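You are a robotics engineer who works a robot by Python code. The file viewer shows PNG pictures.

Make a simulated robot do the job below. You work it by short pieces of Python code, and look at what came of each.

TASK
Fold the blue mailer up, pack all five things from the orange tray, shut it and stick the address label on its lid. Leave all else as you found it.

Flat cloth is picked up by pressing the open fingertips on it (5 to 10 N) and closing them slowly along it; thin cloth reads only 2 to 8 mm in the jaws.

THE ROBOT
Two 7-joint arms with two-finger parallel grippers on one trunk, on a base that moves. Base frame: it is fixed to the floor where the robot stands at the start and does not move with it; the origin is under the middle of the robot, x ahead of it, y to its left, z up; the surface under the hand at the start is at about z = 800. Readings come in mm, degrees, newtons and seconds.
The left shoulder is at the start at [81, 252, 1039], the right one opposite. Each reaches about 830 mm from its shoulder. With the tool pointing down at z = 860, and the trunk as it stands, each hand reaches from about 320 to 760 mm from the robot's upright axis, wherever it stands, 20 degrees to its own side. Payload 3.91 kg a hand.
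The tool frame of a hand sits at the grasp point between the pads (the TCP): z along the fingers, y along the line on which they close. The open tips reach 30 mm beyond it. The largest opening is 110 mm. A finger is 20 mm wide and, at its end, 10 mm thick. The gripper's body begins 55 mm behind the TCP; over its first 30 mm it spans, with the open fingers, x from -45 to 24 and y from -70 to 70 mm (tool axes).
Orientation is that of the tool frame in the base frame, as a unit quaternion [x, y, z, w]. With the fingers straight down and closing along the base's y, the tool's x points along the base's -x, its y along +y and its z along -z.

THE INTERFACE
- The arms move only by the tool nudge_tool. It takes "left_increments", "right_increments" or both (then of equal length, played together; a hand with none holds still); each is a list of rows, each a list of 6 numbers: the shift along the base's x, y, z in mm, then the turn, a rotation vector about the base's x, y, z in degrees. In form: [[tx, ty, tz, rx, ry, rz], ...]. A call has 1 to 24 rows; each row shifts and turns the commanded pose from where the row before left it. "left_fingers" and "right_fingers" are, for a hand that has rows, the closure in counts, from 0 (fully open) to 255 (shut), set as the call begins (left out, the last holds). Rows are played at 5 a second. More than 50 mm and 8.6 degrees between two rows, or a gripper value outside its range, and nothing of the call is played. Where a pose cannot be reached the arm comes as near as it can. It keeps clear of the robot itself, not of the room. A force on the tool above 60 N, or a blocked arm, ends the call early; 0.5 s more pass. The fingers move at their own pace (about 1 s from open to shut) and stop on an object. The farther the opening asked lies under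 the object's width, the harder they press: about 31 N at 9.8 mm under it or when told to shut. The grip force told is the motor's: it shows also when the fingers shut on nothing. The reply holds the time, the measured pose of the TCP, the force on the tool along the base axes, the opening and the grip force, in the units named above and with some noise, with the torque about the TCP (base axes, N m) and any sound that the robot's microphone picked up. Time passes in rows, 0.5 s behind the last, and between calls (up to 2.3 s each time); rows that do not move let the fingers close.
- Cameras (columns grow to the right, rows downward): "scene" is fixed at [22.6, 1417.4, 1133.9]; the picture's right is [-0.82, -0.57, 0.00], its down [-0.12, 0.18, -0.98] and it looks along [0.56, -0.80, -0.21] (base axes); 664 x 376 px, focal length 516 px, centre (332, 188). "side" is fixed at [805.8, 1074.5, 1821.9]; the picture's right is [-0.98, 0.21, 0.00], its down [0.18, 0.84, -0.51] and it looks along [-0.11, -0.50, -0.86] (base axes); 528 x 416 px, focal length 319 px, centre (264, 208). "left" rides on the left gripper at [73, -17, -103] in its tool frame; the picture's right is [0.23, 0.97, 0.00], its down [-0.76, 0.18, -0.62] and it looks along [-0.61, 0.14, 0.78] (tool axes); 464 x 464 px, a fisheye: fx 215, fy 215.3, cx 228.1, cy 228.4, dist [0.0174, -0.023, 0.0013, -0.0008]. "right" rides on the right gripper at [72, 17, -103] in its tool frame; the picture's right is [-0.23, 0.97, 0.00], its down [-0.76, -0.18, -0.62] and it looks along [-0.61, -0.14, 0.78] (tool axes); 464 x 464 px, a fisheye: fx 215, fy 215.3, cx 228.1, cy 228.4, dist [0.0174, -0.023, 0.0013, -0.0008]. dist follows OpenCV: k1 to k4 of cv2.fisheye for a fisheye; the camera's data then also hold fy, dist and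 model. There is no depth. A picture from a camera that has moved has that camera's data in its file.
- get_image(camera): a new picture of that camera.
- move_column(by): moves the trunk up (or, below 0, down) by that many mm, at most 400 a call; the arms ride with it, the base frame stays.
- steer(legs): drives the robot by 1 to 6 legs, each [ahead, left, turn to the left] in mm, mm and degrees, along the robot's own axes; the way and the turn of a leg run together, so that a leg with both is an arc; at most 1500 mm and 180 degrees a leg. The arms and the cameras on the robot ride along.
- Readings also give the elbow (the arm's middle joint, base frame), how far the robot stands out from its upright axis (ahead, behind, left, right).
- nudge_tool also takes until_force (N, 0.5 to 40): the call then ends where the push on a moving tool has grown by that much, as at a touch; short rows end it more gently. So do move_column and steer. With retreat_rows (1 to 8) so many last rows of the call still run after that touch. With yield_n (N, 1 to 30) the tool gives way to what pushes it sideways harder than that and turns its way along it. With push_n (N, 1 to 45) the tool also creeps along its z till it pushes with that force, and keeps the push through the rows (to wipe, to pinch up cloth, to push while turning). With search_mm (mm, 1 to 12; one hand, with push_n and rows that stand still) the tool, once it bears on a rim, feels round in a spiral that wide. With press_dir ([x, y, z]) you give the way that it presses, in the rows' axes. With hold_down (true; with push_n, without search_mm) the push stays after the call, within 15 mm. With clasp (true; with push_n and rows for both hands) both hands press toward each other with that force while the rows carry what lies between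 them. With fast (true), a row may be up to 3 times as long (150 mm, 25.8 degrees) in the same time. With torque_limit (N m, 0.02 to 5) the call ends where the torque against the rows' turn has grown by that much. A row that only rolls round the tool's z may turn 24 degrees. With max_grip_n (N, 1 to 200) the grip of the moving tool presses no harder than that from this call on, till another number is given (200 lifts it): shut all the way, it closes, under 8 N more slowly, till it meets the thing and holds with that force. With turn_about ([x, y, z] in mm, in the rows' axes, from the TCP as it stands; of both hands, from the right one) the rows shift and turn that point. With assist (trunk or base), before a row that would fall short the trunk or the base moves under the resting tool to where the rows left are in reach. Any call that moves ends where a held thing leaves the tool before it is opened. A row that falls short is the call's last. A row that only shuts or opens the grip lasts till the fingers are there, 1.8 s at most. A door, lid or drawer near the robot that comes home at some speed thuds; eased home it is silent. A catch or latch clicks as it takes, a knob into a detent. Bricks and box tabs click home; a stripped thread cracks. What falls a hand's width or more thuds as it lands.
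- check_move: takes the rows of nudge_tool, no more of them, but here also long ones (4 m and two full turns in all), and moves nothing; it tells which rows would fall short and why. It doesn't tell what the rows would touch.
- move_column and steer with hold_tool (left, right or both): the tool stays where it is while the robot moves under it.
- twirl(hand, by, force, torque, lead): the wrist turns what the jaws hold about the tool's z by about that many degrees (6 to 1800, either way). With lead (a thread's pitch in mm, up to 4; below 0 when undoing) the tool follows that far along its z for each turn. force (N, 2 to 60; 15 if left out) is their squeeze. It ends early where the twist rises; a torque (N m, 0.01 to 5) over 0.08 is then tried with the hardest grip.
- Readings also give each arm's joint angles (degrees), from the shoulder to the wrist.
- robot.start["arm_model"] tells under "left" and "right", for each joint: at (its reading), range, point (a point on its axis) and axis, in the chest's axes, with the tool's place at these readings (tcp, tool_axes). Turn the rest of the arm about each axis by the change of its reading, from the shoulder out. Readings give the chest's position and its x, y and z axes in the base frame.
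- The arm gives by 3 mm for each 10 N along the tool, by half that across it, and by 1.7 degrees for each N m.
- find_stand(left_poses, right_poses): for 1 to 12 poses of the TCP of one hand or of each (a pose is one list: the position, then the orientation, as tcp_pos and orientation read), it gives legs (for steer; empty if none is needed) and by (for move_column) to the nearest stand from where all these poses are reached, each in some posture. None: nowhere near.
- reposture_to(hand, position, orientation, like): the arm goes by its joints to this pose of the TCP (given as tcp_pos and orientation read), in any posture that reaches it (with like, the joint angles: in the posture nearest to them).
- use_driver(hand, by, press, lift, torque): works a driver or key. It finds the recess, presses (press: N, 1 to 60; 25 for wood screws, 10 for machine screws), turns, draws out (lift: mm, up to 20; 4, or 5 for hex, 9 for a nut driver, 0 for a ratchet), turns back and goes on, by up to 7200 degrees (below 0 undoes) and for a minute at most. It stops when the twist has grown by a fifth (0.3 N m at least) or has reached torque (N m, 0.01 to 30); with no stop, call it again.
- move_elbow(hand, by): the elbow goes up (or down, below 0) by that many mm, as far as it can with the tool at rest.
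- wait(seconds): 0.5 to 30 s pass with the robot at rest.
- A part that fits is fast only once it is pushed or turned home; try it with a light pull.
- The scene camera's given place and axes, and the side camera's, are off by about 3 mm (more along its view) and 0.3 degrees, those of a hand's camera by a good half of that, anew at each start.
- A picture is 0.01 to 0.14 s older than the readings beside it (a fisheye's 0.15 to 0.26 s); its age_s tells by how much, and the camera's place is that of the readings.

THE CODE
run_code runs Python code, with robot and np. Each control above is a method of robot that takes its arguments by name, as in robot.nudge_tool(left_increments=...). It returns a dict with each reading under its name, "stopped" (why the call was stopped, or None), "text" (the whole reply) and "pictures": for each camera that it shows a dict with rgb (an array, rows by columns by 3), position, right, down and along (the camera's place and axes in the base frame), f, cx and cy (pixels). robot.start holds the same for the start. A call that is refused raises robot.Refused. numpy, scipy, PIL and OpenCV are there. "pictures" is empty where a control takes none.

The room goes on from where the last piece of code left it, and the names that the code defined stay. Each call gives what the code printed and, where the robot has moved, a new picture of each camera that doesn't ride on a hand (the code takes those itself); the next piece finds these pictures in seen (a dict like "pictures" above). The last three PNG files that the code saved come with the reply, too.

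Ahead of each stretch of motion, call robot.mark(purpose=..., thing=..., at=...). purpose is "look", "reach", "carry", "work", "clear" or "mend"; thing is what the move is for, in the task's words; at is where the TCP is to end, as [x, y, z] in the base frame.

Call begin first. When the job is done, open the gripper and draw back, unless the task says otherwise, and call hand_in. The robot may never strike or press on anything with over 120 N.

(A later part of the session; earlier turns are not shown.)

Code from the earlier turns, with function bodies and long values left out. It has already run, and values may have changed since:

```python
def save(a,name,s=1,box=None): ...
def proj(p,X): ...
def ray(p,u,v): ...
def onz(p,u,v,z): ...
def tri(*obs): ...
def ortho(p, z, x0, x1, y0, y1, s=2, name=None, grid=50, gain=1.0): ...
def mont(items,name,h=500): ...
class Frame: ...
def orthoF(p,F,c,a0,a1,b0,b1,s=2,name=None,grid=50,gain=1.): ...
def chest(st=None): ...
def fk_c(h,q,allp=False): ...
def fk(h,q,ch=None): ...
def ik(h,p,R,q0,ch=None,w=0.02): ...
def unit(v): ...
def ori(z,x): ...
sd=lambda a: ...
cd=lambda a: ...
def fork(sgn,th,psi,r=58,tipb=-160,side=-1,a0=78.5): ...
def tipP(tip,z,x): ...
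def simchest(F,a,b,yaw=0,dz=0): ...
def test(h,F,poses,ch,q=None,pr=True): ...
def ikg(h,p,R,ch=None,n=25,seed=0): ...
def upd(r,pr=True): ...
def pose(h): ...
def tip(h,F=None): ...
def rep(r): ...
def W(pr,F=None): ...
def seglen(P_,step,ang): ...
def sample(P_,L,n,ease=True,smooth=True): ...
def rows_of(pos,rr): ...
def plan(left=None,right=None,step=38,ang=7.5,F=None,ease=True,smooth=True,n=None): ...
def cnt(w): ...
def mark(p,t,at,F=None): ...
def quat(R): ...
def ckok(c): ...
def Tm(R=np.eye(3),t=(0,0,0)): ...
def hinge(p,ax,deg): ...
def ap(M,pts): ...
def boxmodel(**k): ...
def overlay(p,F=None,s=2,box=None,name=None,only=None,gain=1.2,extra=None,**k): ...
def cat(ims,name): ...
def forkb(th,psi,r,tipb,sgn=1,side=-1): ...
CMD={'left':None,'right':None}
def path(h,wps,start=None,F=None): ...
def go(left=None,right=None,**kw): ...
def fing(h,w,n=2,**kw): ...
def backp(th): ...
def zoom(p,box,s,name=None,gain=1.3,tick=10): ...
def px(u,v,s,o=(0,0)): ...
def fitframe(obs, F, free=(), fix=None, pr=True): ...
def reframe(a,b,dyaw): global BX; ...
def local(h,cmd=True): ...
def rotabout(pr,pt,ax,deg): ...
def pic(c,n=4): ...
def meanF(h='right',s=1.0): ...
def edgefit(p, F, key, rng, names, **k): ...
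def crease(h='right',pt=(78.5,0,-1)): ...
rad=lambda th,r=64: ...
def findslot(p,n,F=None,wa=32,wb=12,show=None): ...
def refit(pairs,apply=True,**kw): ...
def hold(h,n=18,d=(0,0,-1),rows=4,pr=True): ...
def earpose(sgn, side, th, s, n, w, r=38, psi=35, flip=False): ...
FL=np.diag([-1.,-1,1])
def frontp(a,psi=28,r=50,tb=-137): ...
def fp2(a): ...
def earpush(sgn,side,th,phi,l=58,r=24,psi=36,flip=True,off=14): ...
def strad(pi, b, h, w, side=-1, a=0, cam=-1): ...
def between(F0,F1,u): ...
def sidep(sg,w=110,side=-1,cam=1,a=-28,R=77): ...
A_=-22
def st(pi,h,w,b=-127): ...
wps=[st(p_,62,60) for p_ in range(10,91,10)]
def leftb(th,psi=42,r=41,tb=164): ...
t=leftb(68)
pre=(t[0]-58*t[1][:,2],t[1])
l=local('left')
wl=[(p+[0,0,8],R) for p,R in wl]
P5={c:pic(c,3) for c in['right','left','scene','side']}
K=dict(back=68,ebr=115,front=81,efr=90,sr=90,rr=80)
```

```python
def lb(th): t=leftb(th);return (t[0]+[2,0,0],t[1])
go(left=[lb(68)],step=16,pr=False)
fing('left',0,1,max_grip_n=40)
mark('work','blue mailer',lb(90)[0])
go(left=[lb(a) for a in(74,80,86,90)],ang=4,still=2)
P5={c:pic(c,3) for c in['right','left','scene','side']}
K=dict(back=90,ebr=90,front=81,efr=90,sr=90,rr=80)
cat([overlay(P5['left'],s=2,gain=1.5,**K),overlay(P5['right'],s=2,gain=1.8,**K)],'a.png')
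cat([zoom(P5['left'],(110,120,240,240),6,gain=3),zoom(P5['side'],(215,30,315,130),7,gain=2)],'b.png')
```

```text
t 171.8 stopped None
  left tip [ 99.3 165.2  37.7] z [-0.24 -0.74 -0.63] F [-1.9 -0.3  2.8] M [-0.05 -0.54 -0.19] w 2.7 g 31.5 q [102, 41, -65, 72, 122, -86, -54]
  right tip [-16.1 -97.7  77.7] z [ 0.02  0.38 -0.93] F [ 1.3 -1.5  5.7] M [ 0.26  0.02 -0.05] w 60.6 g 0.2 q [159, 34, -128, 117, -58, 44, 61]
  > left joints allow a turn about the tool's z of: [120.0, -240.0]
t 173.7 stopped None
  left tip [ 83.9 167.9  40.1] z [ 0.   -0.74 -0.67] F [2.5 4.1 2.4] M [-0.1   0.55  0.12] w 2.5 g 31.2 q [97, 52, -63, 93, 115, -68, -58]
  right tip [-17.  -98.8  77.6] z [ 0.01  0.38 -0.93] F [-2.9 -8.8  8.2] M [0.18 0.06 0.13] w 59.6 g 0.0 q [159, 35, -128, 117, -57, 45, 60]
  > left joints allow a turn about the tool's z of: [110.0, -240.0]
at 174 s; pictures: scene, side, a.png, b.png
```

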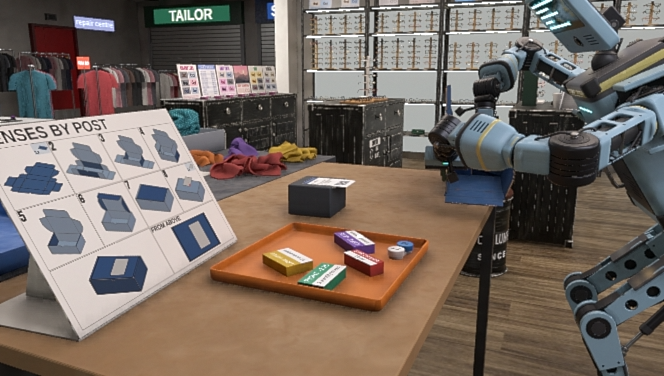

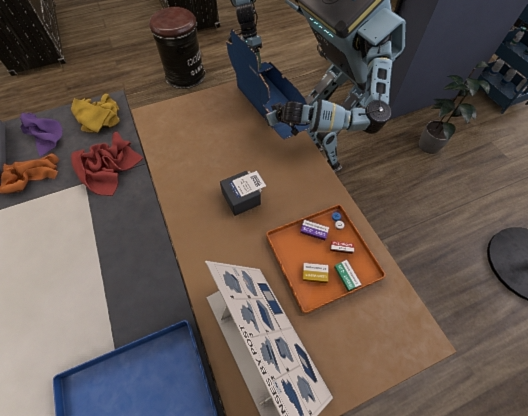

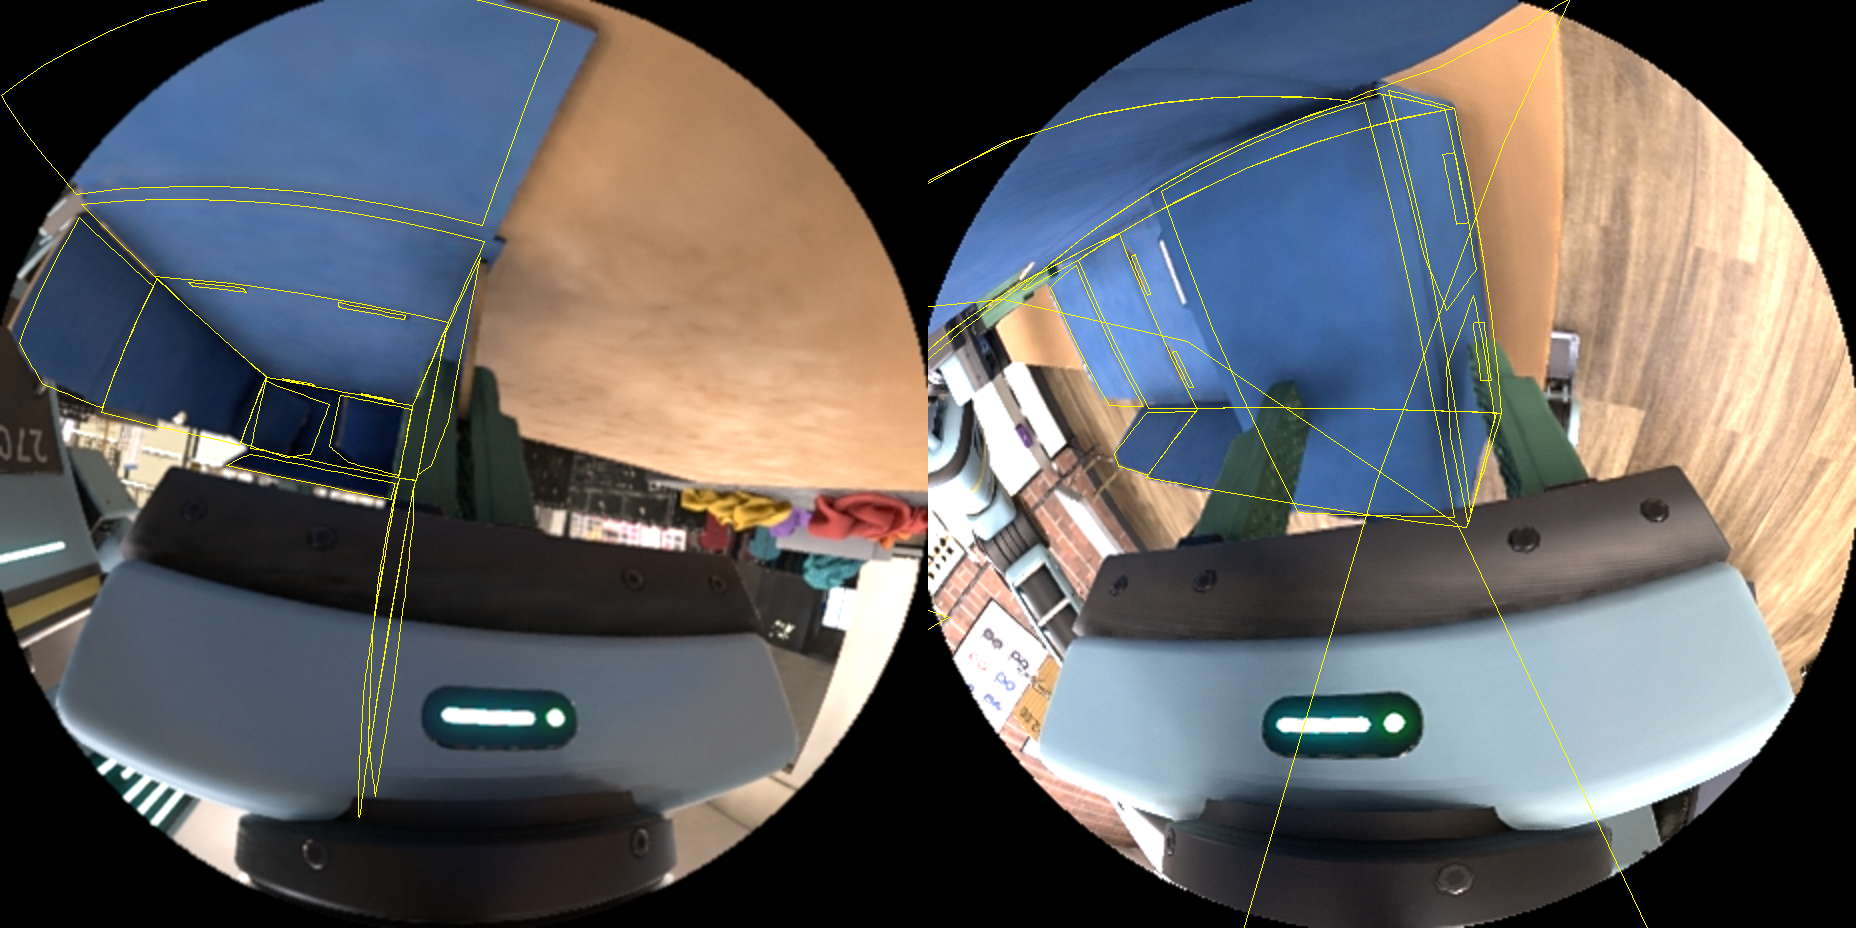

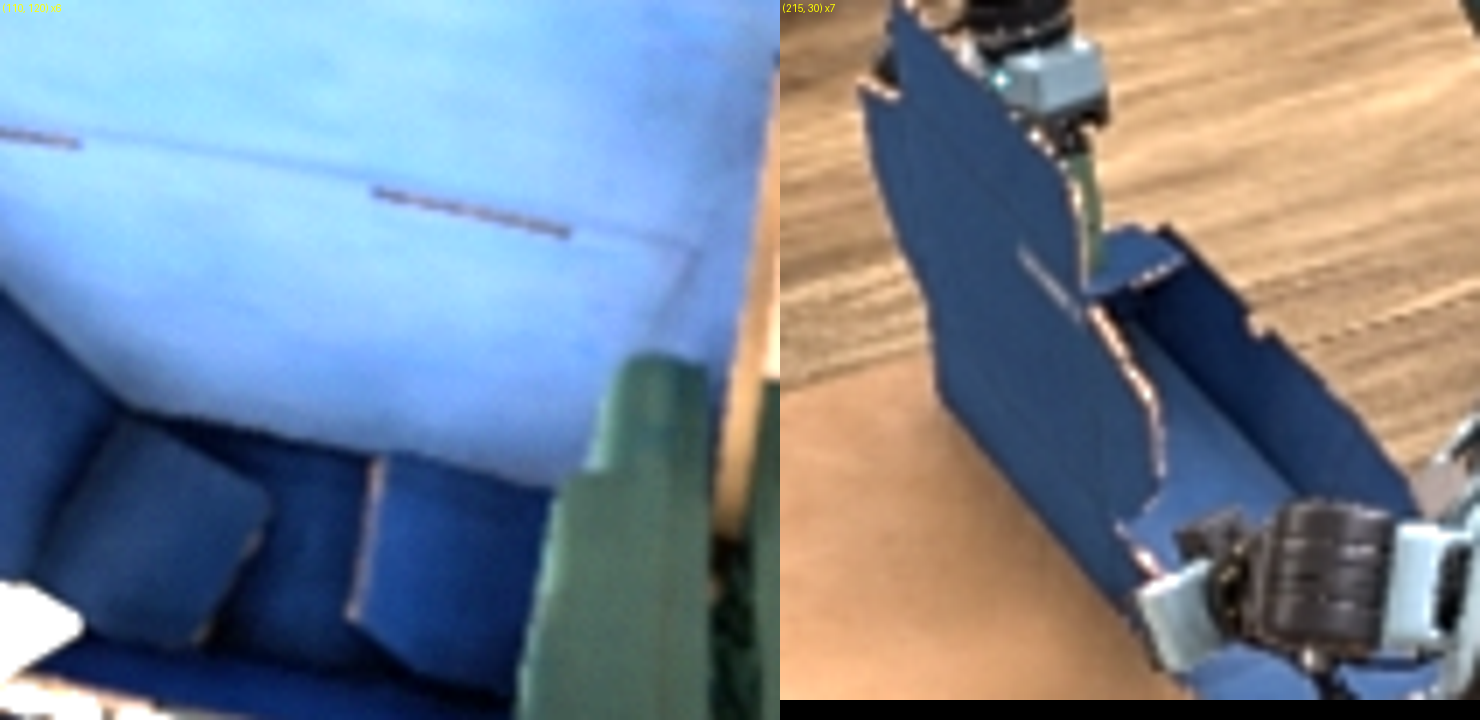

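```python
t=lb(86);t=(t[0]+[0.5,2.5,0],t[1])
go(left=[t],n=2,still=2);print(crease('left').round(2))
P5={c:pic(c,5) for c in['right','left']}
K=dict(back=86,ebr=90,front=79,efr=90,sr=90,rr=80)
cat([zoom(P5['left'],(110,170,230,260),7,gain=3.2),overlay(P5['left'],s=7,box=(110,170,230,260),gain=3.2,**K)],'b.png')
overlay(P5['right'],s=2.2,gain=1.8,only=[],name='a.png')
```

```text
t 175.3 stopped None
  left tip [ 85.8 168.1  40.1] z [-0.04 -0.74 -0.67] F [-0.3  1.9  2.5] M [-0.01 -0.09 -0.06] w 1.9 g 31.1 q [98, 51, -64, 90, 116, -71, -58]
  right tip [-15.9 -97.2  77.7] z [ 0.02  0.38 -0.93] F [ 0.5 -3.5  5.4] M [0.15 0.03 0.01] w 60.3 g 0.1 q [159, 34, -128, 117, -58, 45, 60]
  > left joints allow a turn about the tool's z of: [120.0, -260.0]
[ 0.35 -0.13  0.01]
at 175 s; pictures: scene, side, b.png, a.png
```

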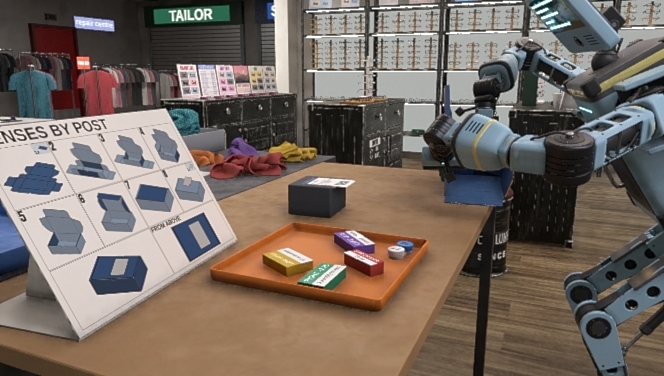

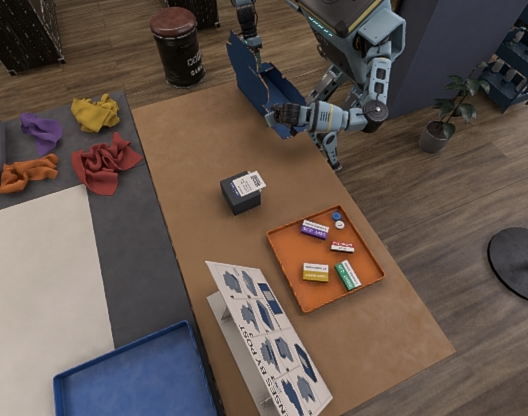

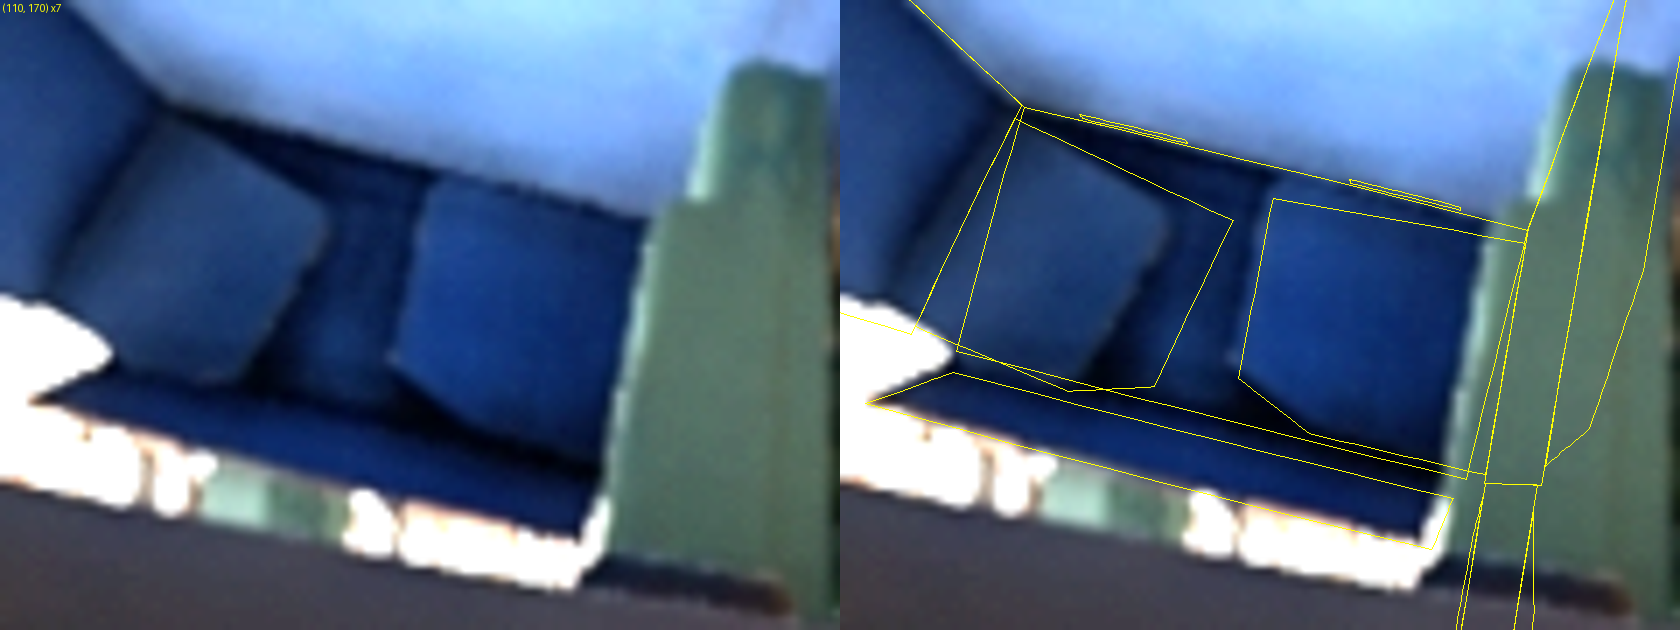

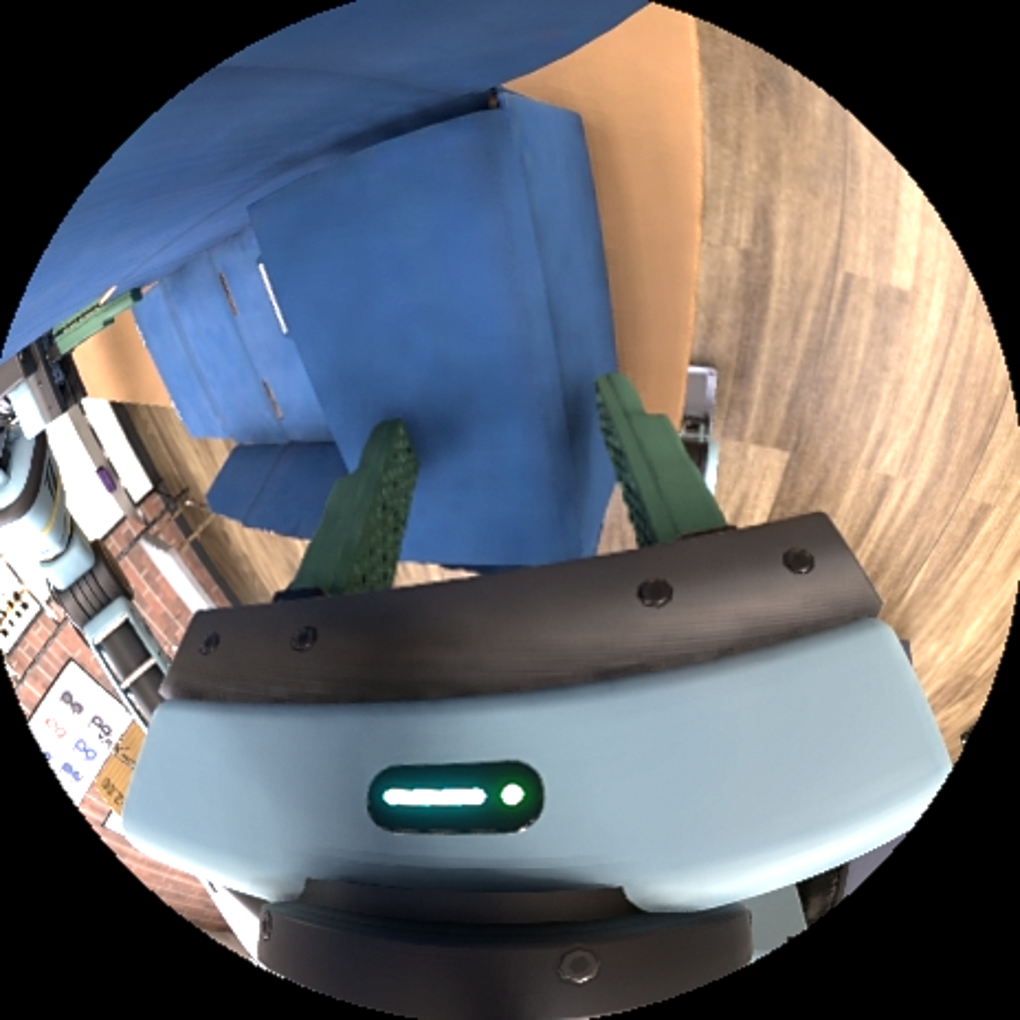

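```python
A_=-18
wps=[st(p_,62,60,b=-128) for p_ in (72,78,84,90)]
mark('work','blue mailer',wps[-1][0])
go(right=wps,ang=2.5,until_force=12,still=1)
P5={c:pic(c,5) for c in['right','left']}
K=dict(back=86,ebr=90,front=79,efr=90,sr=90,rr=100)
cat([zoom(P5['left'],(110,170,230,260),7,gain=3.2),overlay(P5['right'],s=1.6,gain=1.8,only=[])],'b.png')
```

```text
t 176.6 stopped stopped in row 4 (right hand): the force on the tool changed by as much as was asked; the commanded pose now lies on the row's line, as far along as the tool got
  left tip [ 86.2 168.1  39.7] z [-0.04 -0.74 -0.67] F [0.1 0.4 3.8] M [-0.03  0.05  0.  ] w 1.9 g 31.1 q [98, 51, -64, 89, 116, -72, -58]
  right tip [-15.5 -98.8  78.4] z [ 0.01  0.33 -0.94] F [-0.2 -2.5  5.5] M [0.18 0.07 0.  ] w 60.2 g 0.0 q [158, 34, -125, 116, -60, 49, 64]
  > right joints allow a turn about the tool's z of: [120.0, -240.0]
  > stopped in row 4 (right hand): the force on the tool changed by as much as was asked; the commanded pose now lies on the row's line, as far along as the tool got
at 177 s; pictures: scene, side, b.png
```

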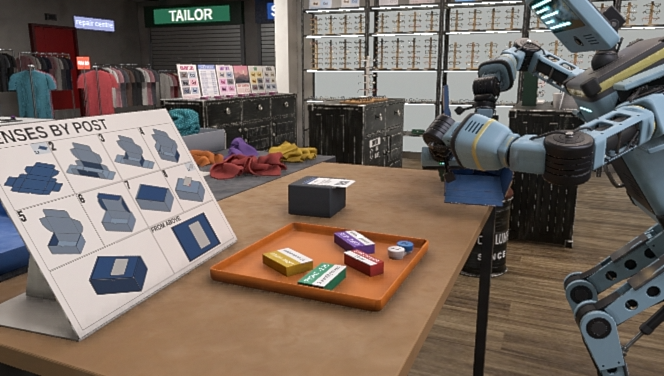

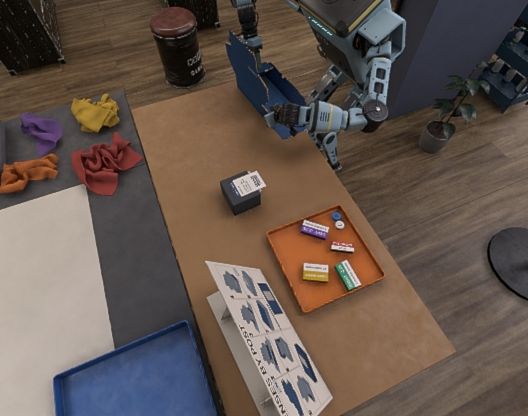

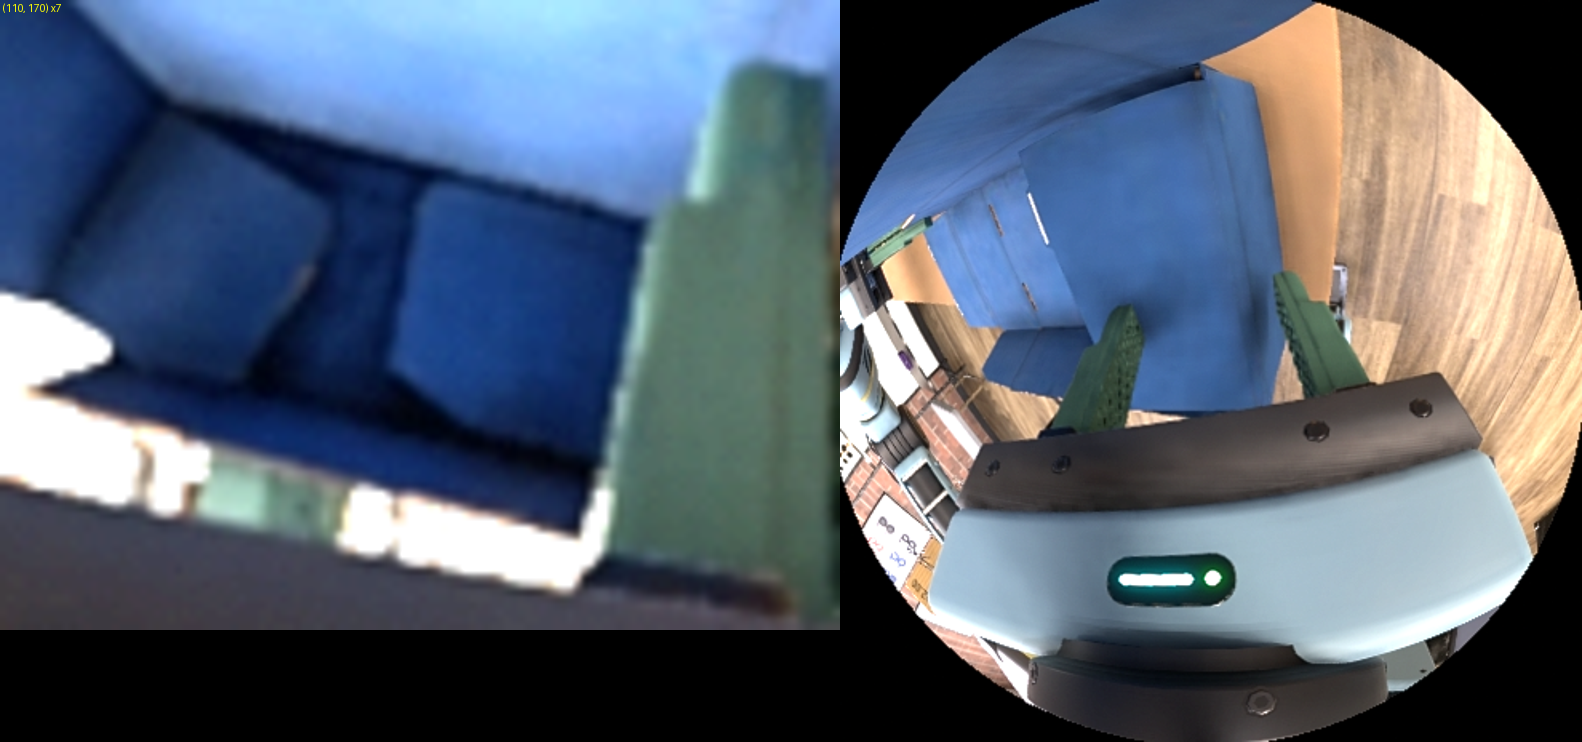

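```python
t=lb(81);t=(t[0]+[0.5,3,0],t[1]);mark('clear','blue mailer',t[0])
go(left=[t],n=2,pr=False);fing('left',26,1)
def leftf(th,psi=42,r=41,tb=164):
    p,R=forkb(th,psi,r,tb,sgn=-1,side=1);return p+[-2,0,0],R@FL
back_=lambda t,d:(t[0]-d*t[1][:,2],t[1])
f=leftf(76);mark('reach','blue mailer',f[0])
go(left=[back_(t,40),back_(t,66),back_(f,72),back_(f,56)],lw=30,step=36)
P5={c:pic(c,5) for c in['right','left']}
K=dict(back=78,ebr=90,front=76,efr=115,sr=90,rr=85)
cat([overlay(P5['left'],s=2,gain=1.6,**K),overlay(P5['right'],s=1.6,gain=1.8,only=[])],'a.png')
```

```text
t 177.9 stopped None
  left tip [ 89.8 167.1  38.5] z [-0.1  -0.74 -0.66] F [-0.1  0.  -0.2] M [ 0.03 -0.01 -0.01] w 26.0 g 0.1 q [99, 48, -64, 85, 118, -76, -57]
  right tip [-16.  -99.1  76.6] z [ 0.01  0.32 -0.95] F [ 0.1 -1.7  4. ] M [ 0.1  -0.02 -0.01] w 60.6 g 0.4 q [158, 34, -125, 116, -60, 49, 64]
  > left joints allow a turn about the tool's z of: [120.0, -240.0]
t 180.2 stopped None
  left tip [-97.8 204.2  73.8] z [ 0.17 -0.75 -0.64] F [0.2 0.6 0.5] M [-0.01 -0.01  0.03] w 30.2 g 0.1 q [84, 91, -59, 138, 117, -44, -63]
  right tip [-16.3 -99.   76.3] z [ 0.01  0.33 -0.95] F [0.4 0.4 4.1] M [0.12 0.02 0.01] w 60.5 g 0.9 q [158, 34, -125, 116, -60, 49, 64]
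  > left joints allow a turn about the tool's z of: [110.0, -230.0]
at 180 s; pictures: scene, side, a.png
```

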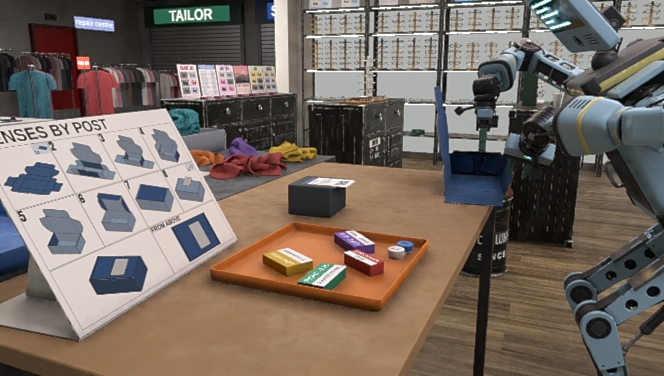

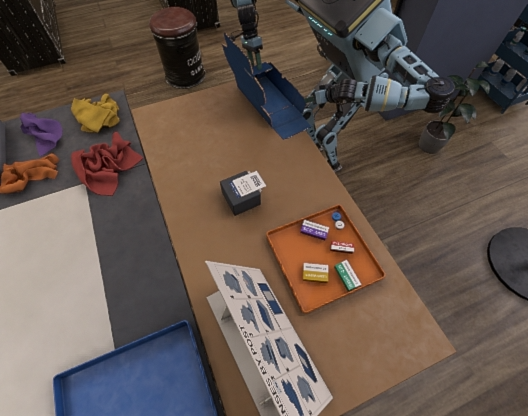

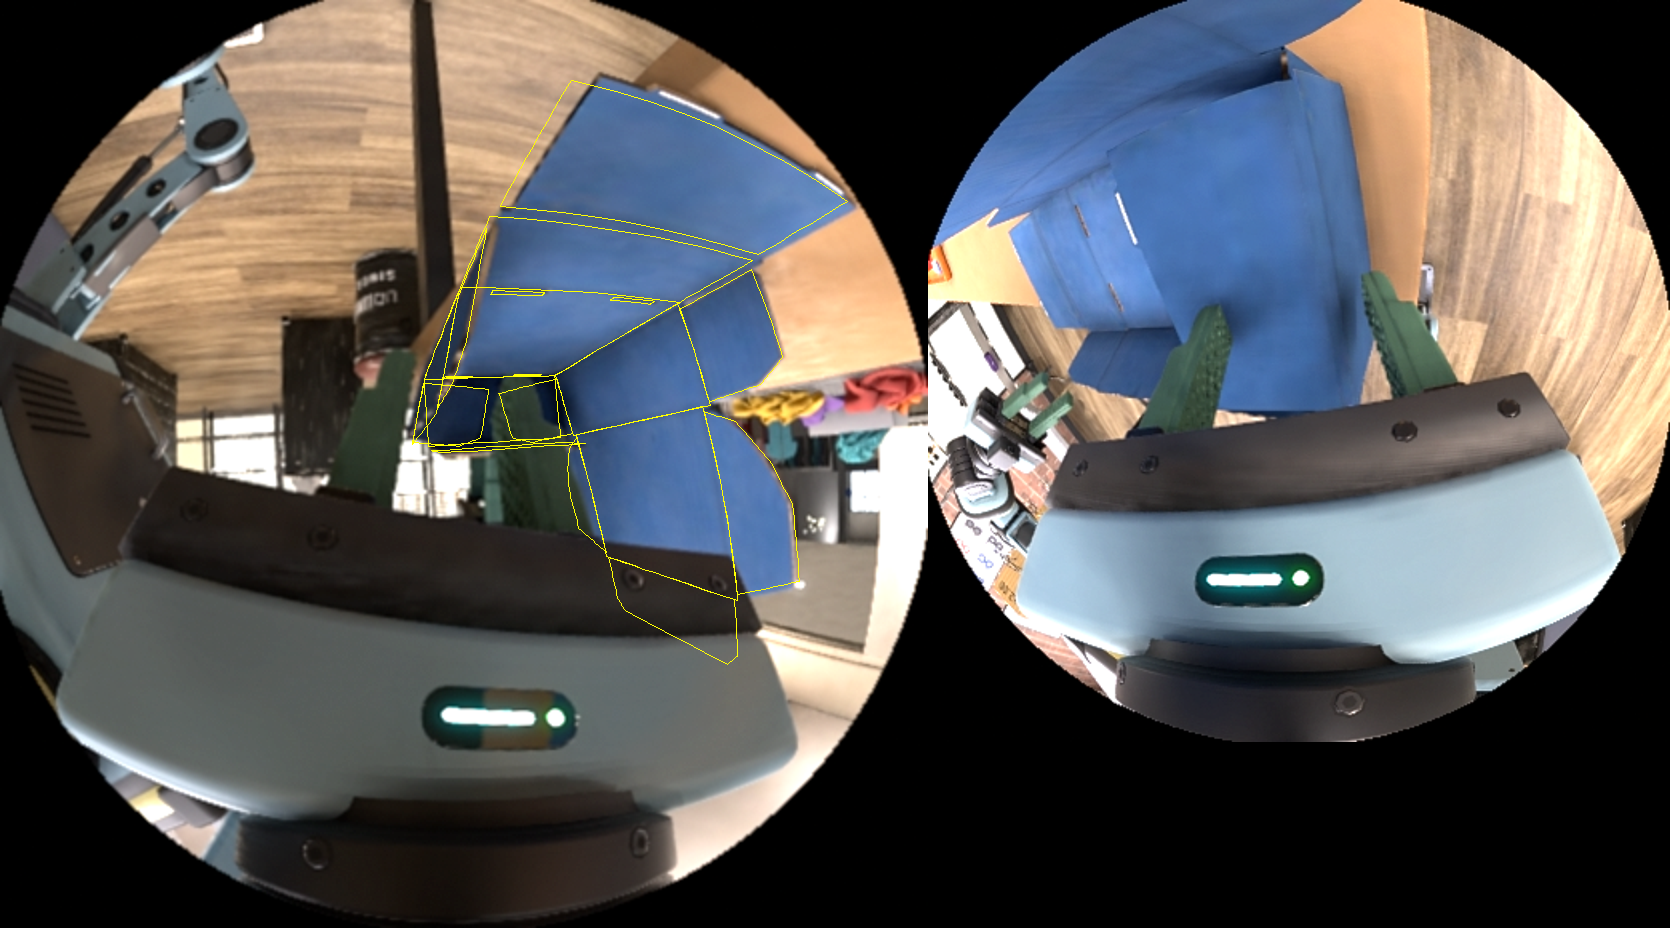

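```python
def lf(th): t=leftf(th);return (t[0]+[2.5,1,0],t[1])
go(left=[lf(76)],step=16,pr=False)
fing('left',0,1)
mark('work','blue mailer',lf(86)[0])
go(left=[lf(a) for a in(81,86)],ang=3,still=2);print(crease('left',(-78.5,0,-1)).round(2))
P5={c:pic(c,5) for c in['right','left','side']}
K=dict(back=79,ebr=90,front=86,efr=90,sr=90,rr=85)
cat([overlay(P5['left'],s=2,gain=1.6,**K),overlay(P5['right'],s=1.6,gain=1.8,only=[])],'a.png')
cat([zoom(P5['left'],(200,160,320,250),7,gain=3.2),zoom(P5['side'],(215,30,315,130),7,gain=2)],'b.png')
```

```text
t 182.2 stopped None
  left tip [-85.7 165.4  37.3] z [ 0.17 -0.75 -0.64] F [ 0.7  0.1 -0.2] M [-0.01 -0.08  0.04] w 2.2 g 31.0 q [82, 80, -61, 137, 101, -41, -51]
  right tip [-15.9 -97.9  77.6] z [ 0.01  0.32 -0.95] F [-0.1 -0.5  3.2] M [0.14 0.02 0.  ] w 60.5 g 0.4 q [158, 34, -125, 116, -60, 49, 64]
  > left joints allow a turn about the tool's z of: [120.0, -220.0]
t 184.0 stopped None
  left tip [-79.4 165.7  38.3] z [ 0.05 -0.74 -0.67] F [ 0.5 -0.4 -1.8] M [ 0.06 -0.03  0.04] w 2.2 g 31.5 q [84, 76, -60, 132, 109, -51, -49]
  right tip [-16.5 -97.   76.2] z [ 0.01  0.32 -0.95] F [0.1 0.4 2.6] M [0.07 0.02 0.03] w 60.4 g 0.4 q [157, 34, -125, 116, -60, 49, 64]
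  > left joints allow a turn about the tool's z of: [120.0, -220.0]
[-0.25 -0.01 -0.05]
at 184 s; pictures: scene, side, a.png, b.png
```

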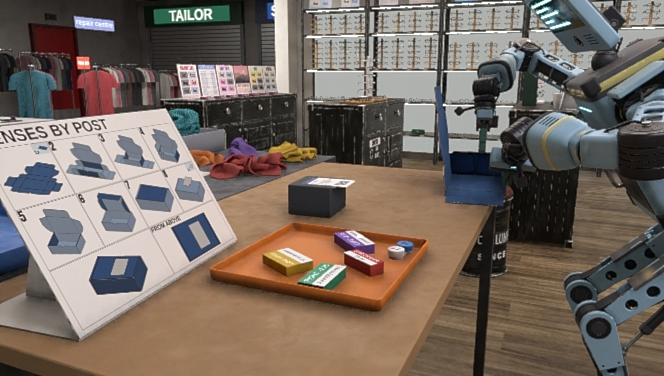

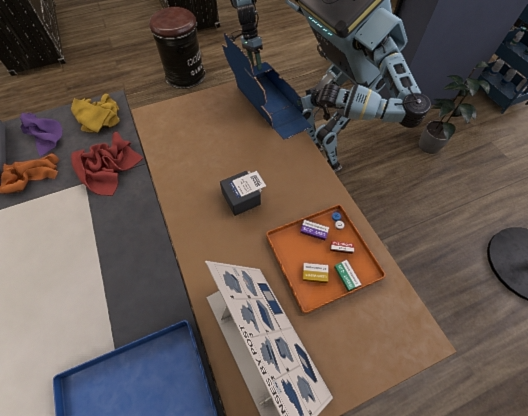

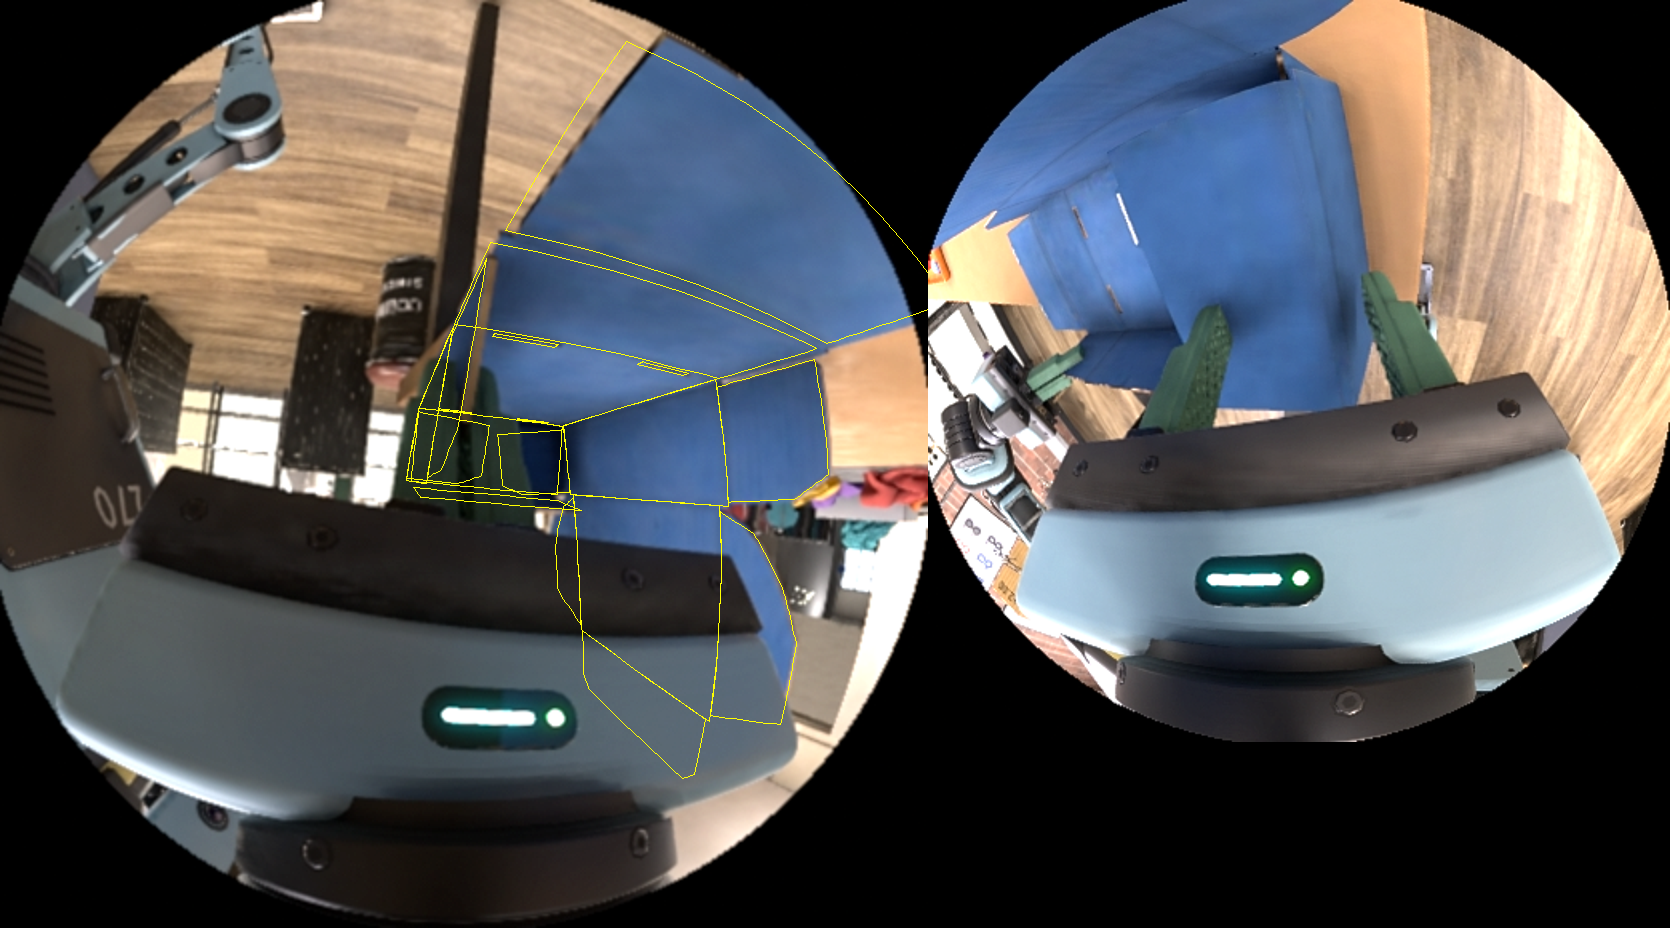

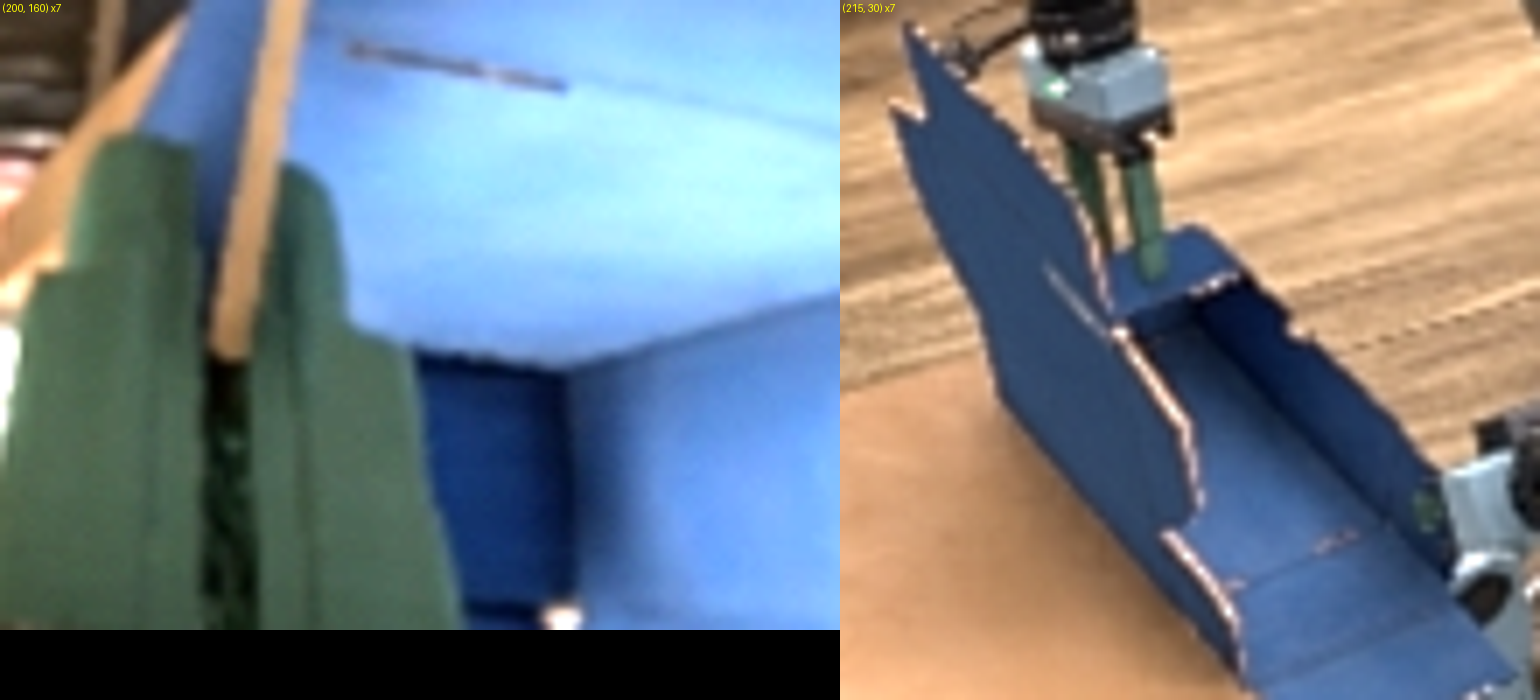

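```python
wps=[st(p_,62,60,b=-128) for p_ in (76,83,90)]+[st(90,48,60,b=-128)]
mark('work','blue mailer',wps[-1][0])
go(right=wps,ang=2.5,step=3.5,until_force=12,still=1)
P5={c:pic(c,5) for c in['right','left','scene','side']}
K=dict(back=80,ebr=90,front=86,efr=90,sr=90,rr=115)
cat([zoom(P5['scene'],(425,130,535,215),7,gain=2.2),overlay(P5['right'],s=1.8,gain=1.8,**K)],'a.png')
```

```text
t 187.2 stopped None
  left tip [-79.6 165.8  38.4] z [ 0.05 -0.74 -0.67] F [-0.6  1.  -1. ] M [ 0.13 -0.04 -0.03] w 2.2 g 31.1 q [86, 76, -62, 132, 109, -50, -49]
  right tip [-16.5 -98.4  47.8] z [ 0.  0. -1.] F [ 0.6 -0.5  2.4] M [ 0.07  0.06 -0.01] w 60.0 g 0.4 q [149, 24, -116, 111, -72, 68, 77]
  > right joints allow a turn about the tool's z of: [110.0, -250.0]
at 187 s; pictures: scene, side, a.png
```

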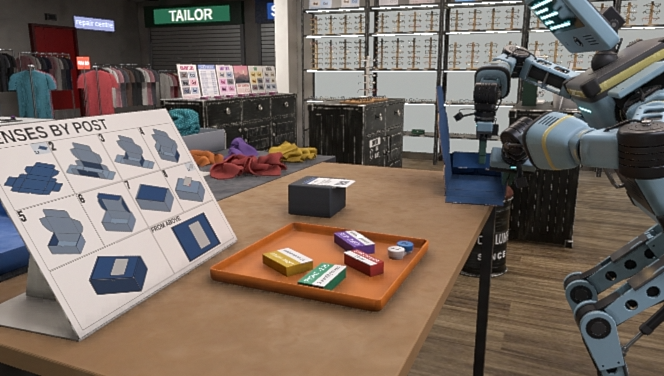

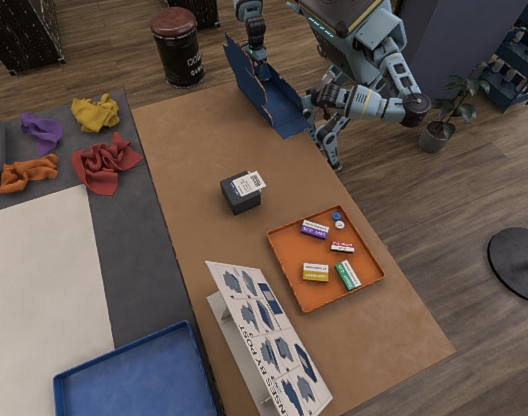

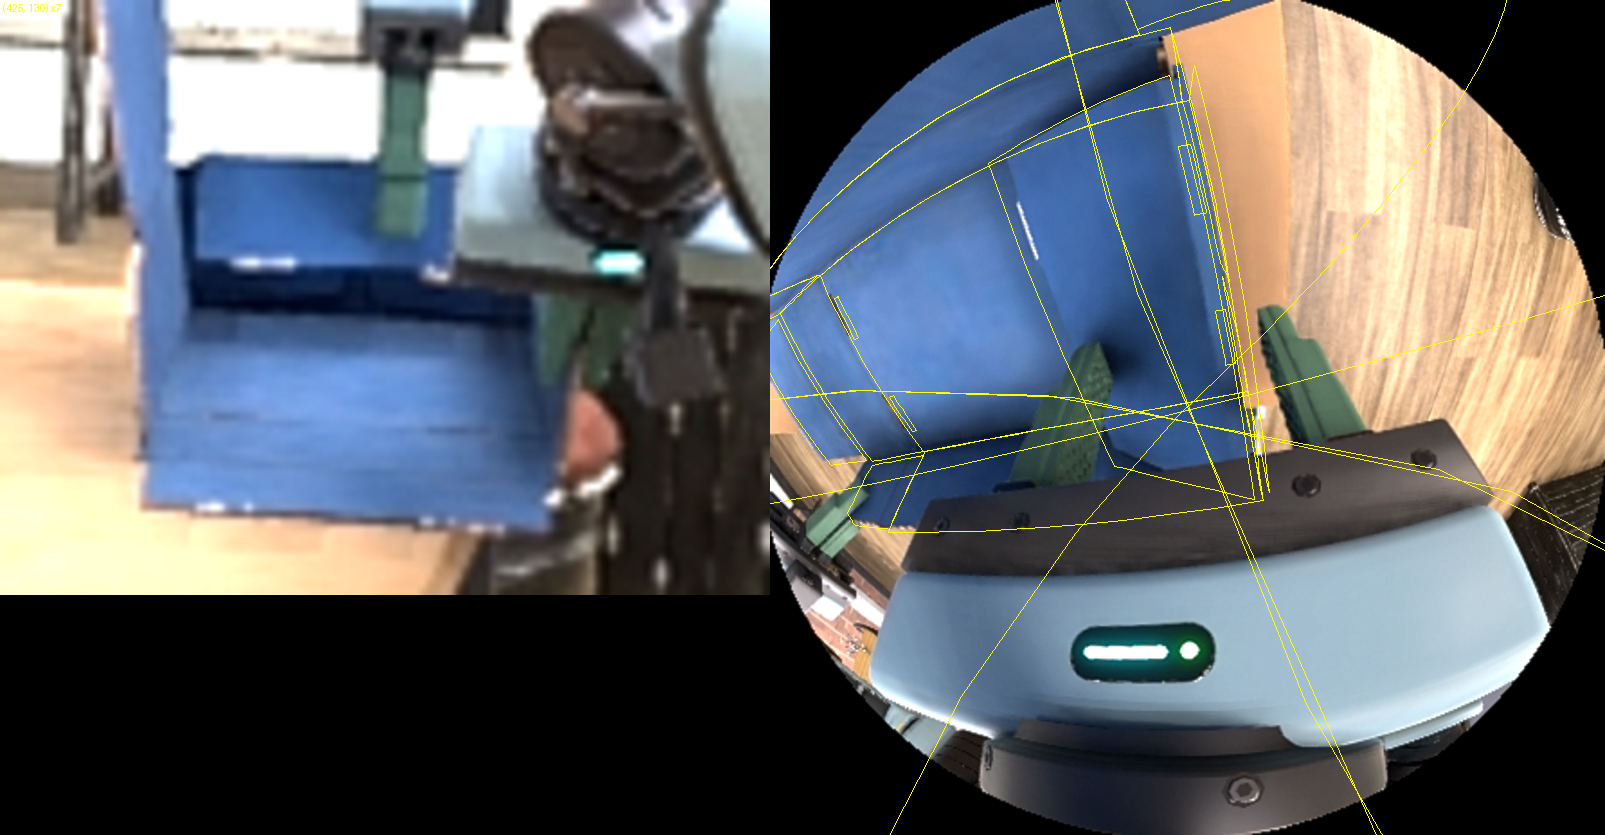

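```python
go(right=[st(90,36,46,b=-129)],rw=46,step=4,ease=False,until_force=12)
go(right=[st(90,27,32,b=-129)],rw=32,step=4,ease=False,until_force=12,still=1)
P5={c:pic(c,5) for c in['right','left','scene','side']}
K=dict(back=80,ebr=90,front=86,efr=90,sr=90,rr=155)
cat([zoom(P5['scene'],(425,130,535,215),7,gain=2.2),overlay(P5['right'],s=1.8,gain=1.8,**K)],'a.png')
```

```text
t 188.5 stopped None
  left tip [-79.4 165.4  38.2] z [ 0.05 -0.74 -0.67] F [ 0.4 -0.5 -0.6] M [ 0.13 -0.02  0.01] w 2.2 g 31.4 q [86, 76, -62, 132, 109, -50, -49]
  right tip [ -17.3 -107.    35.4] z [ 0.    0.01 -1.  ] F [0.  2.1 2.5] M [ 0.11  0.01 -0.04] w 46.8 g 1.5 q [148, 25, -118, 112, -74, 67, 77]
  > right joints allow a turn about the tool's z of: [110.0, -250.0]
t 189.8 stopped None
  left tip [-78.9 165.4  39.9] z [ 0.05 -0.74 -0.67] F [ 0.8 -3.6 -1.9] M [ 0.13 -0.09  0.06] w 2.2 g 30.6 q [86, 76, -62, 132, 109, -50, -49]
  right tip [ -17.1 -111.9   28. ] z [ 0.    0.01 -1.  ] F [0.1 3.8 4.8] M [0.2  0.02 0.01] w 32.3 g 2.0 q [148, 26, -118, 113, -75, 66, 77]
  > right joints allow a turn about the tool's z of: [110.0, -250.0]
at 190 s; pictures: scene, side, a.png
```

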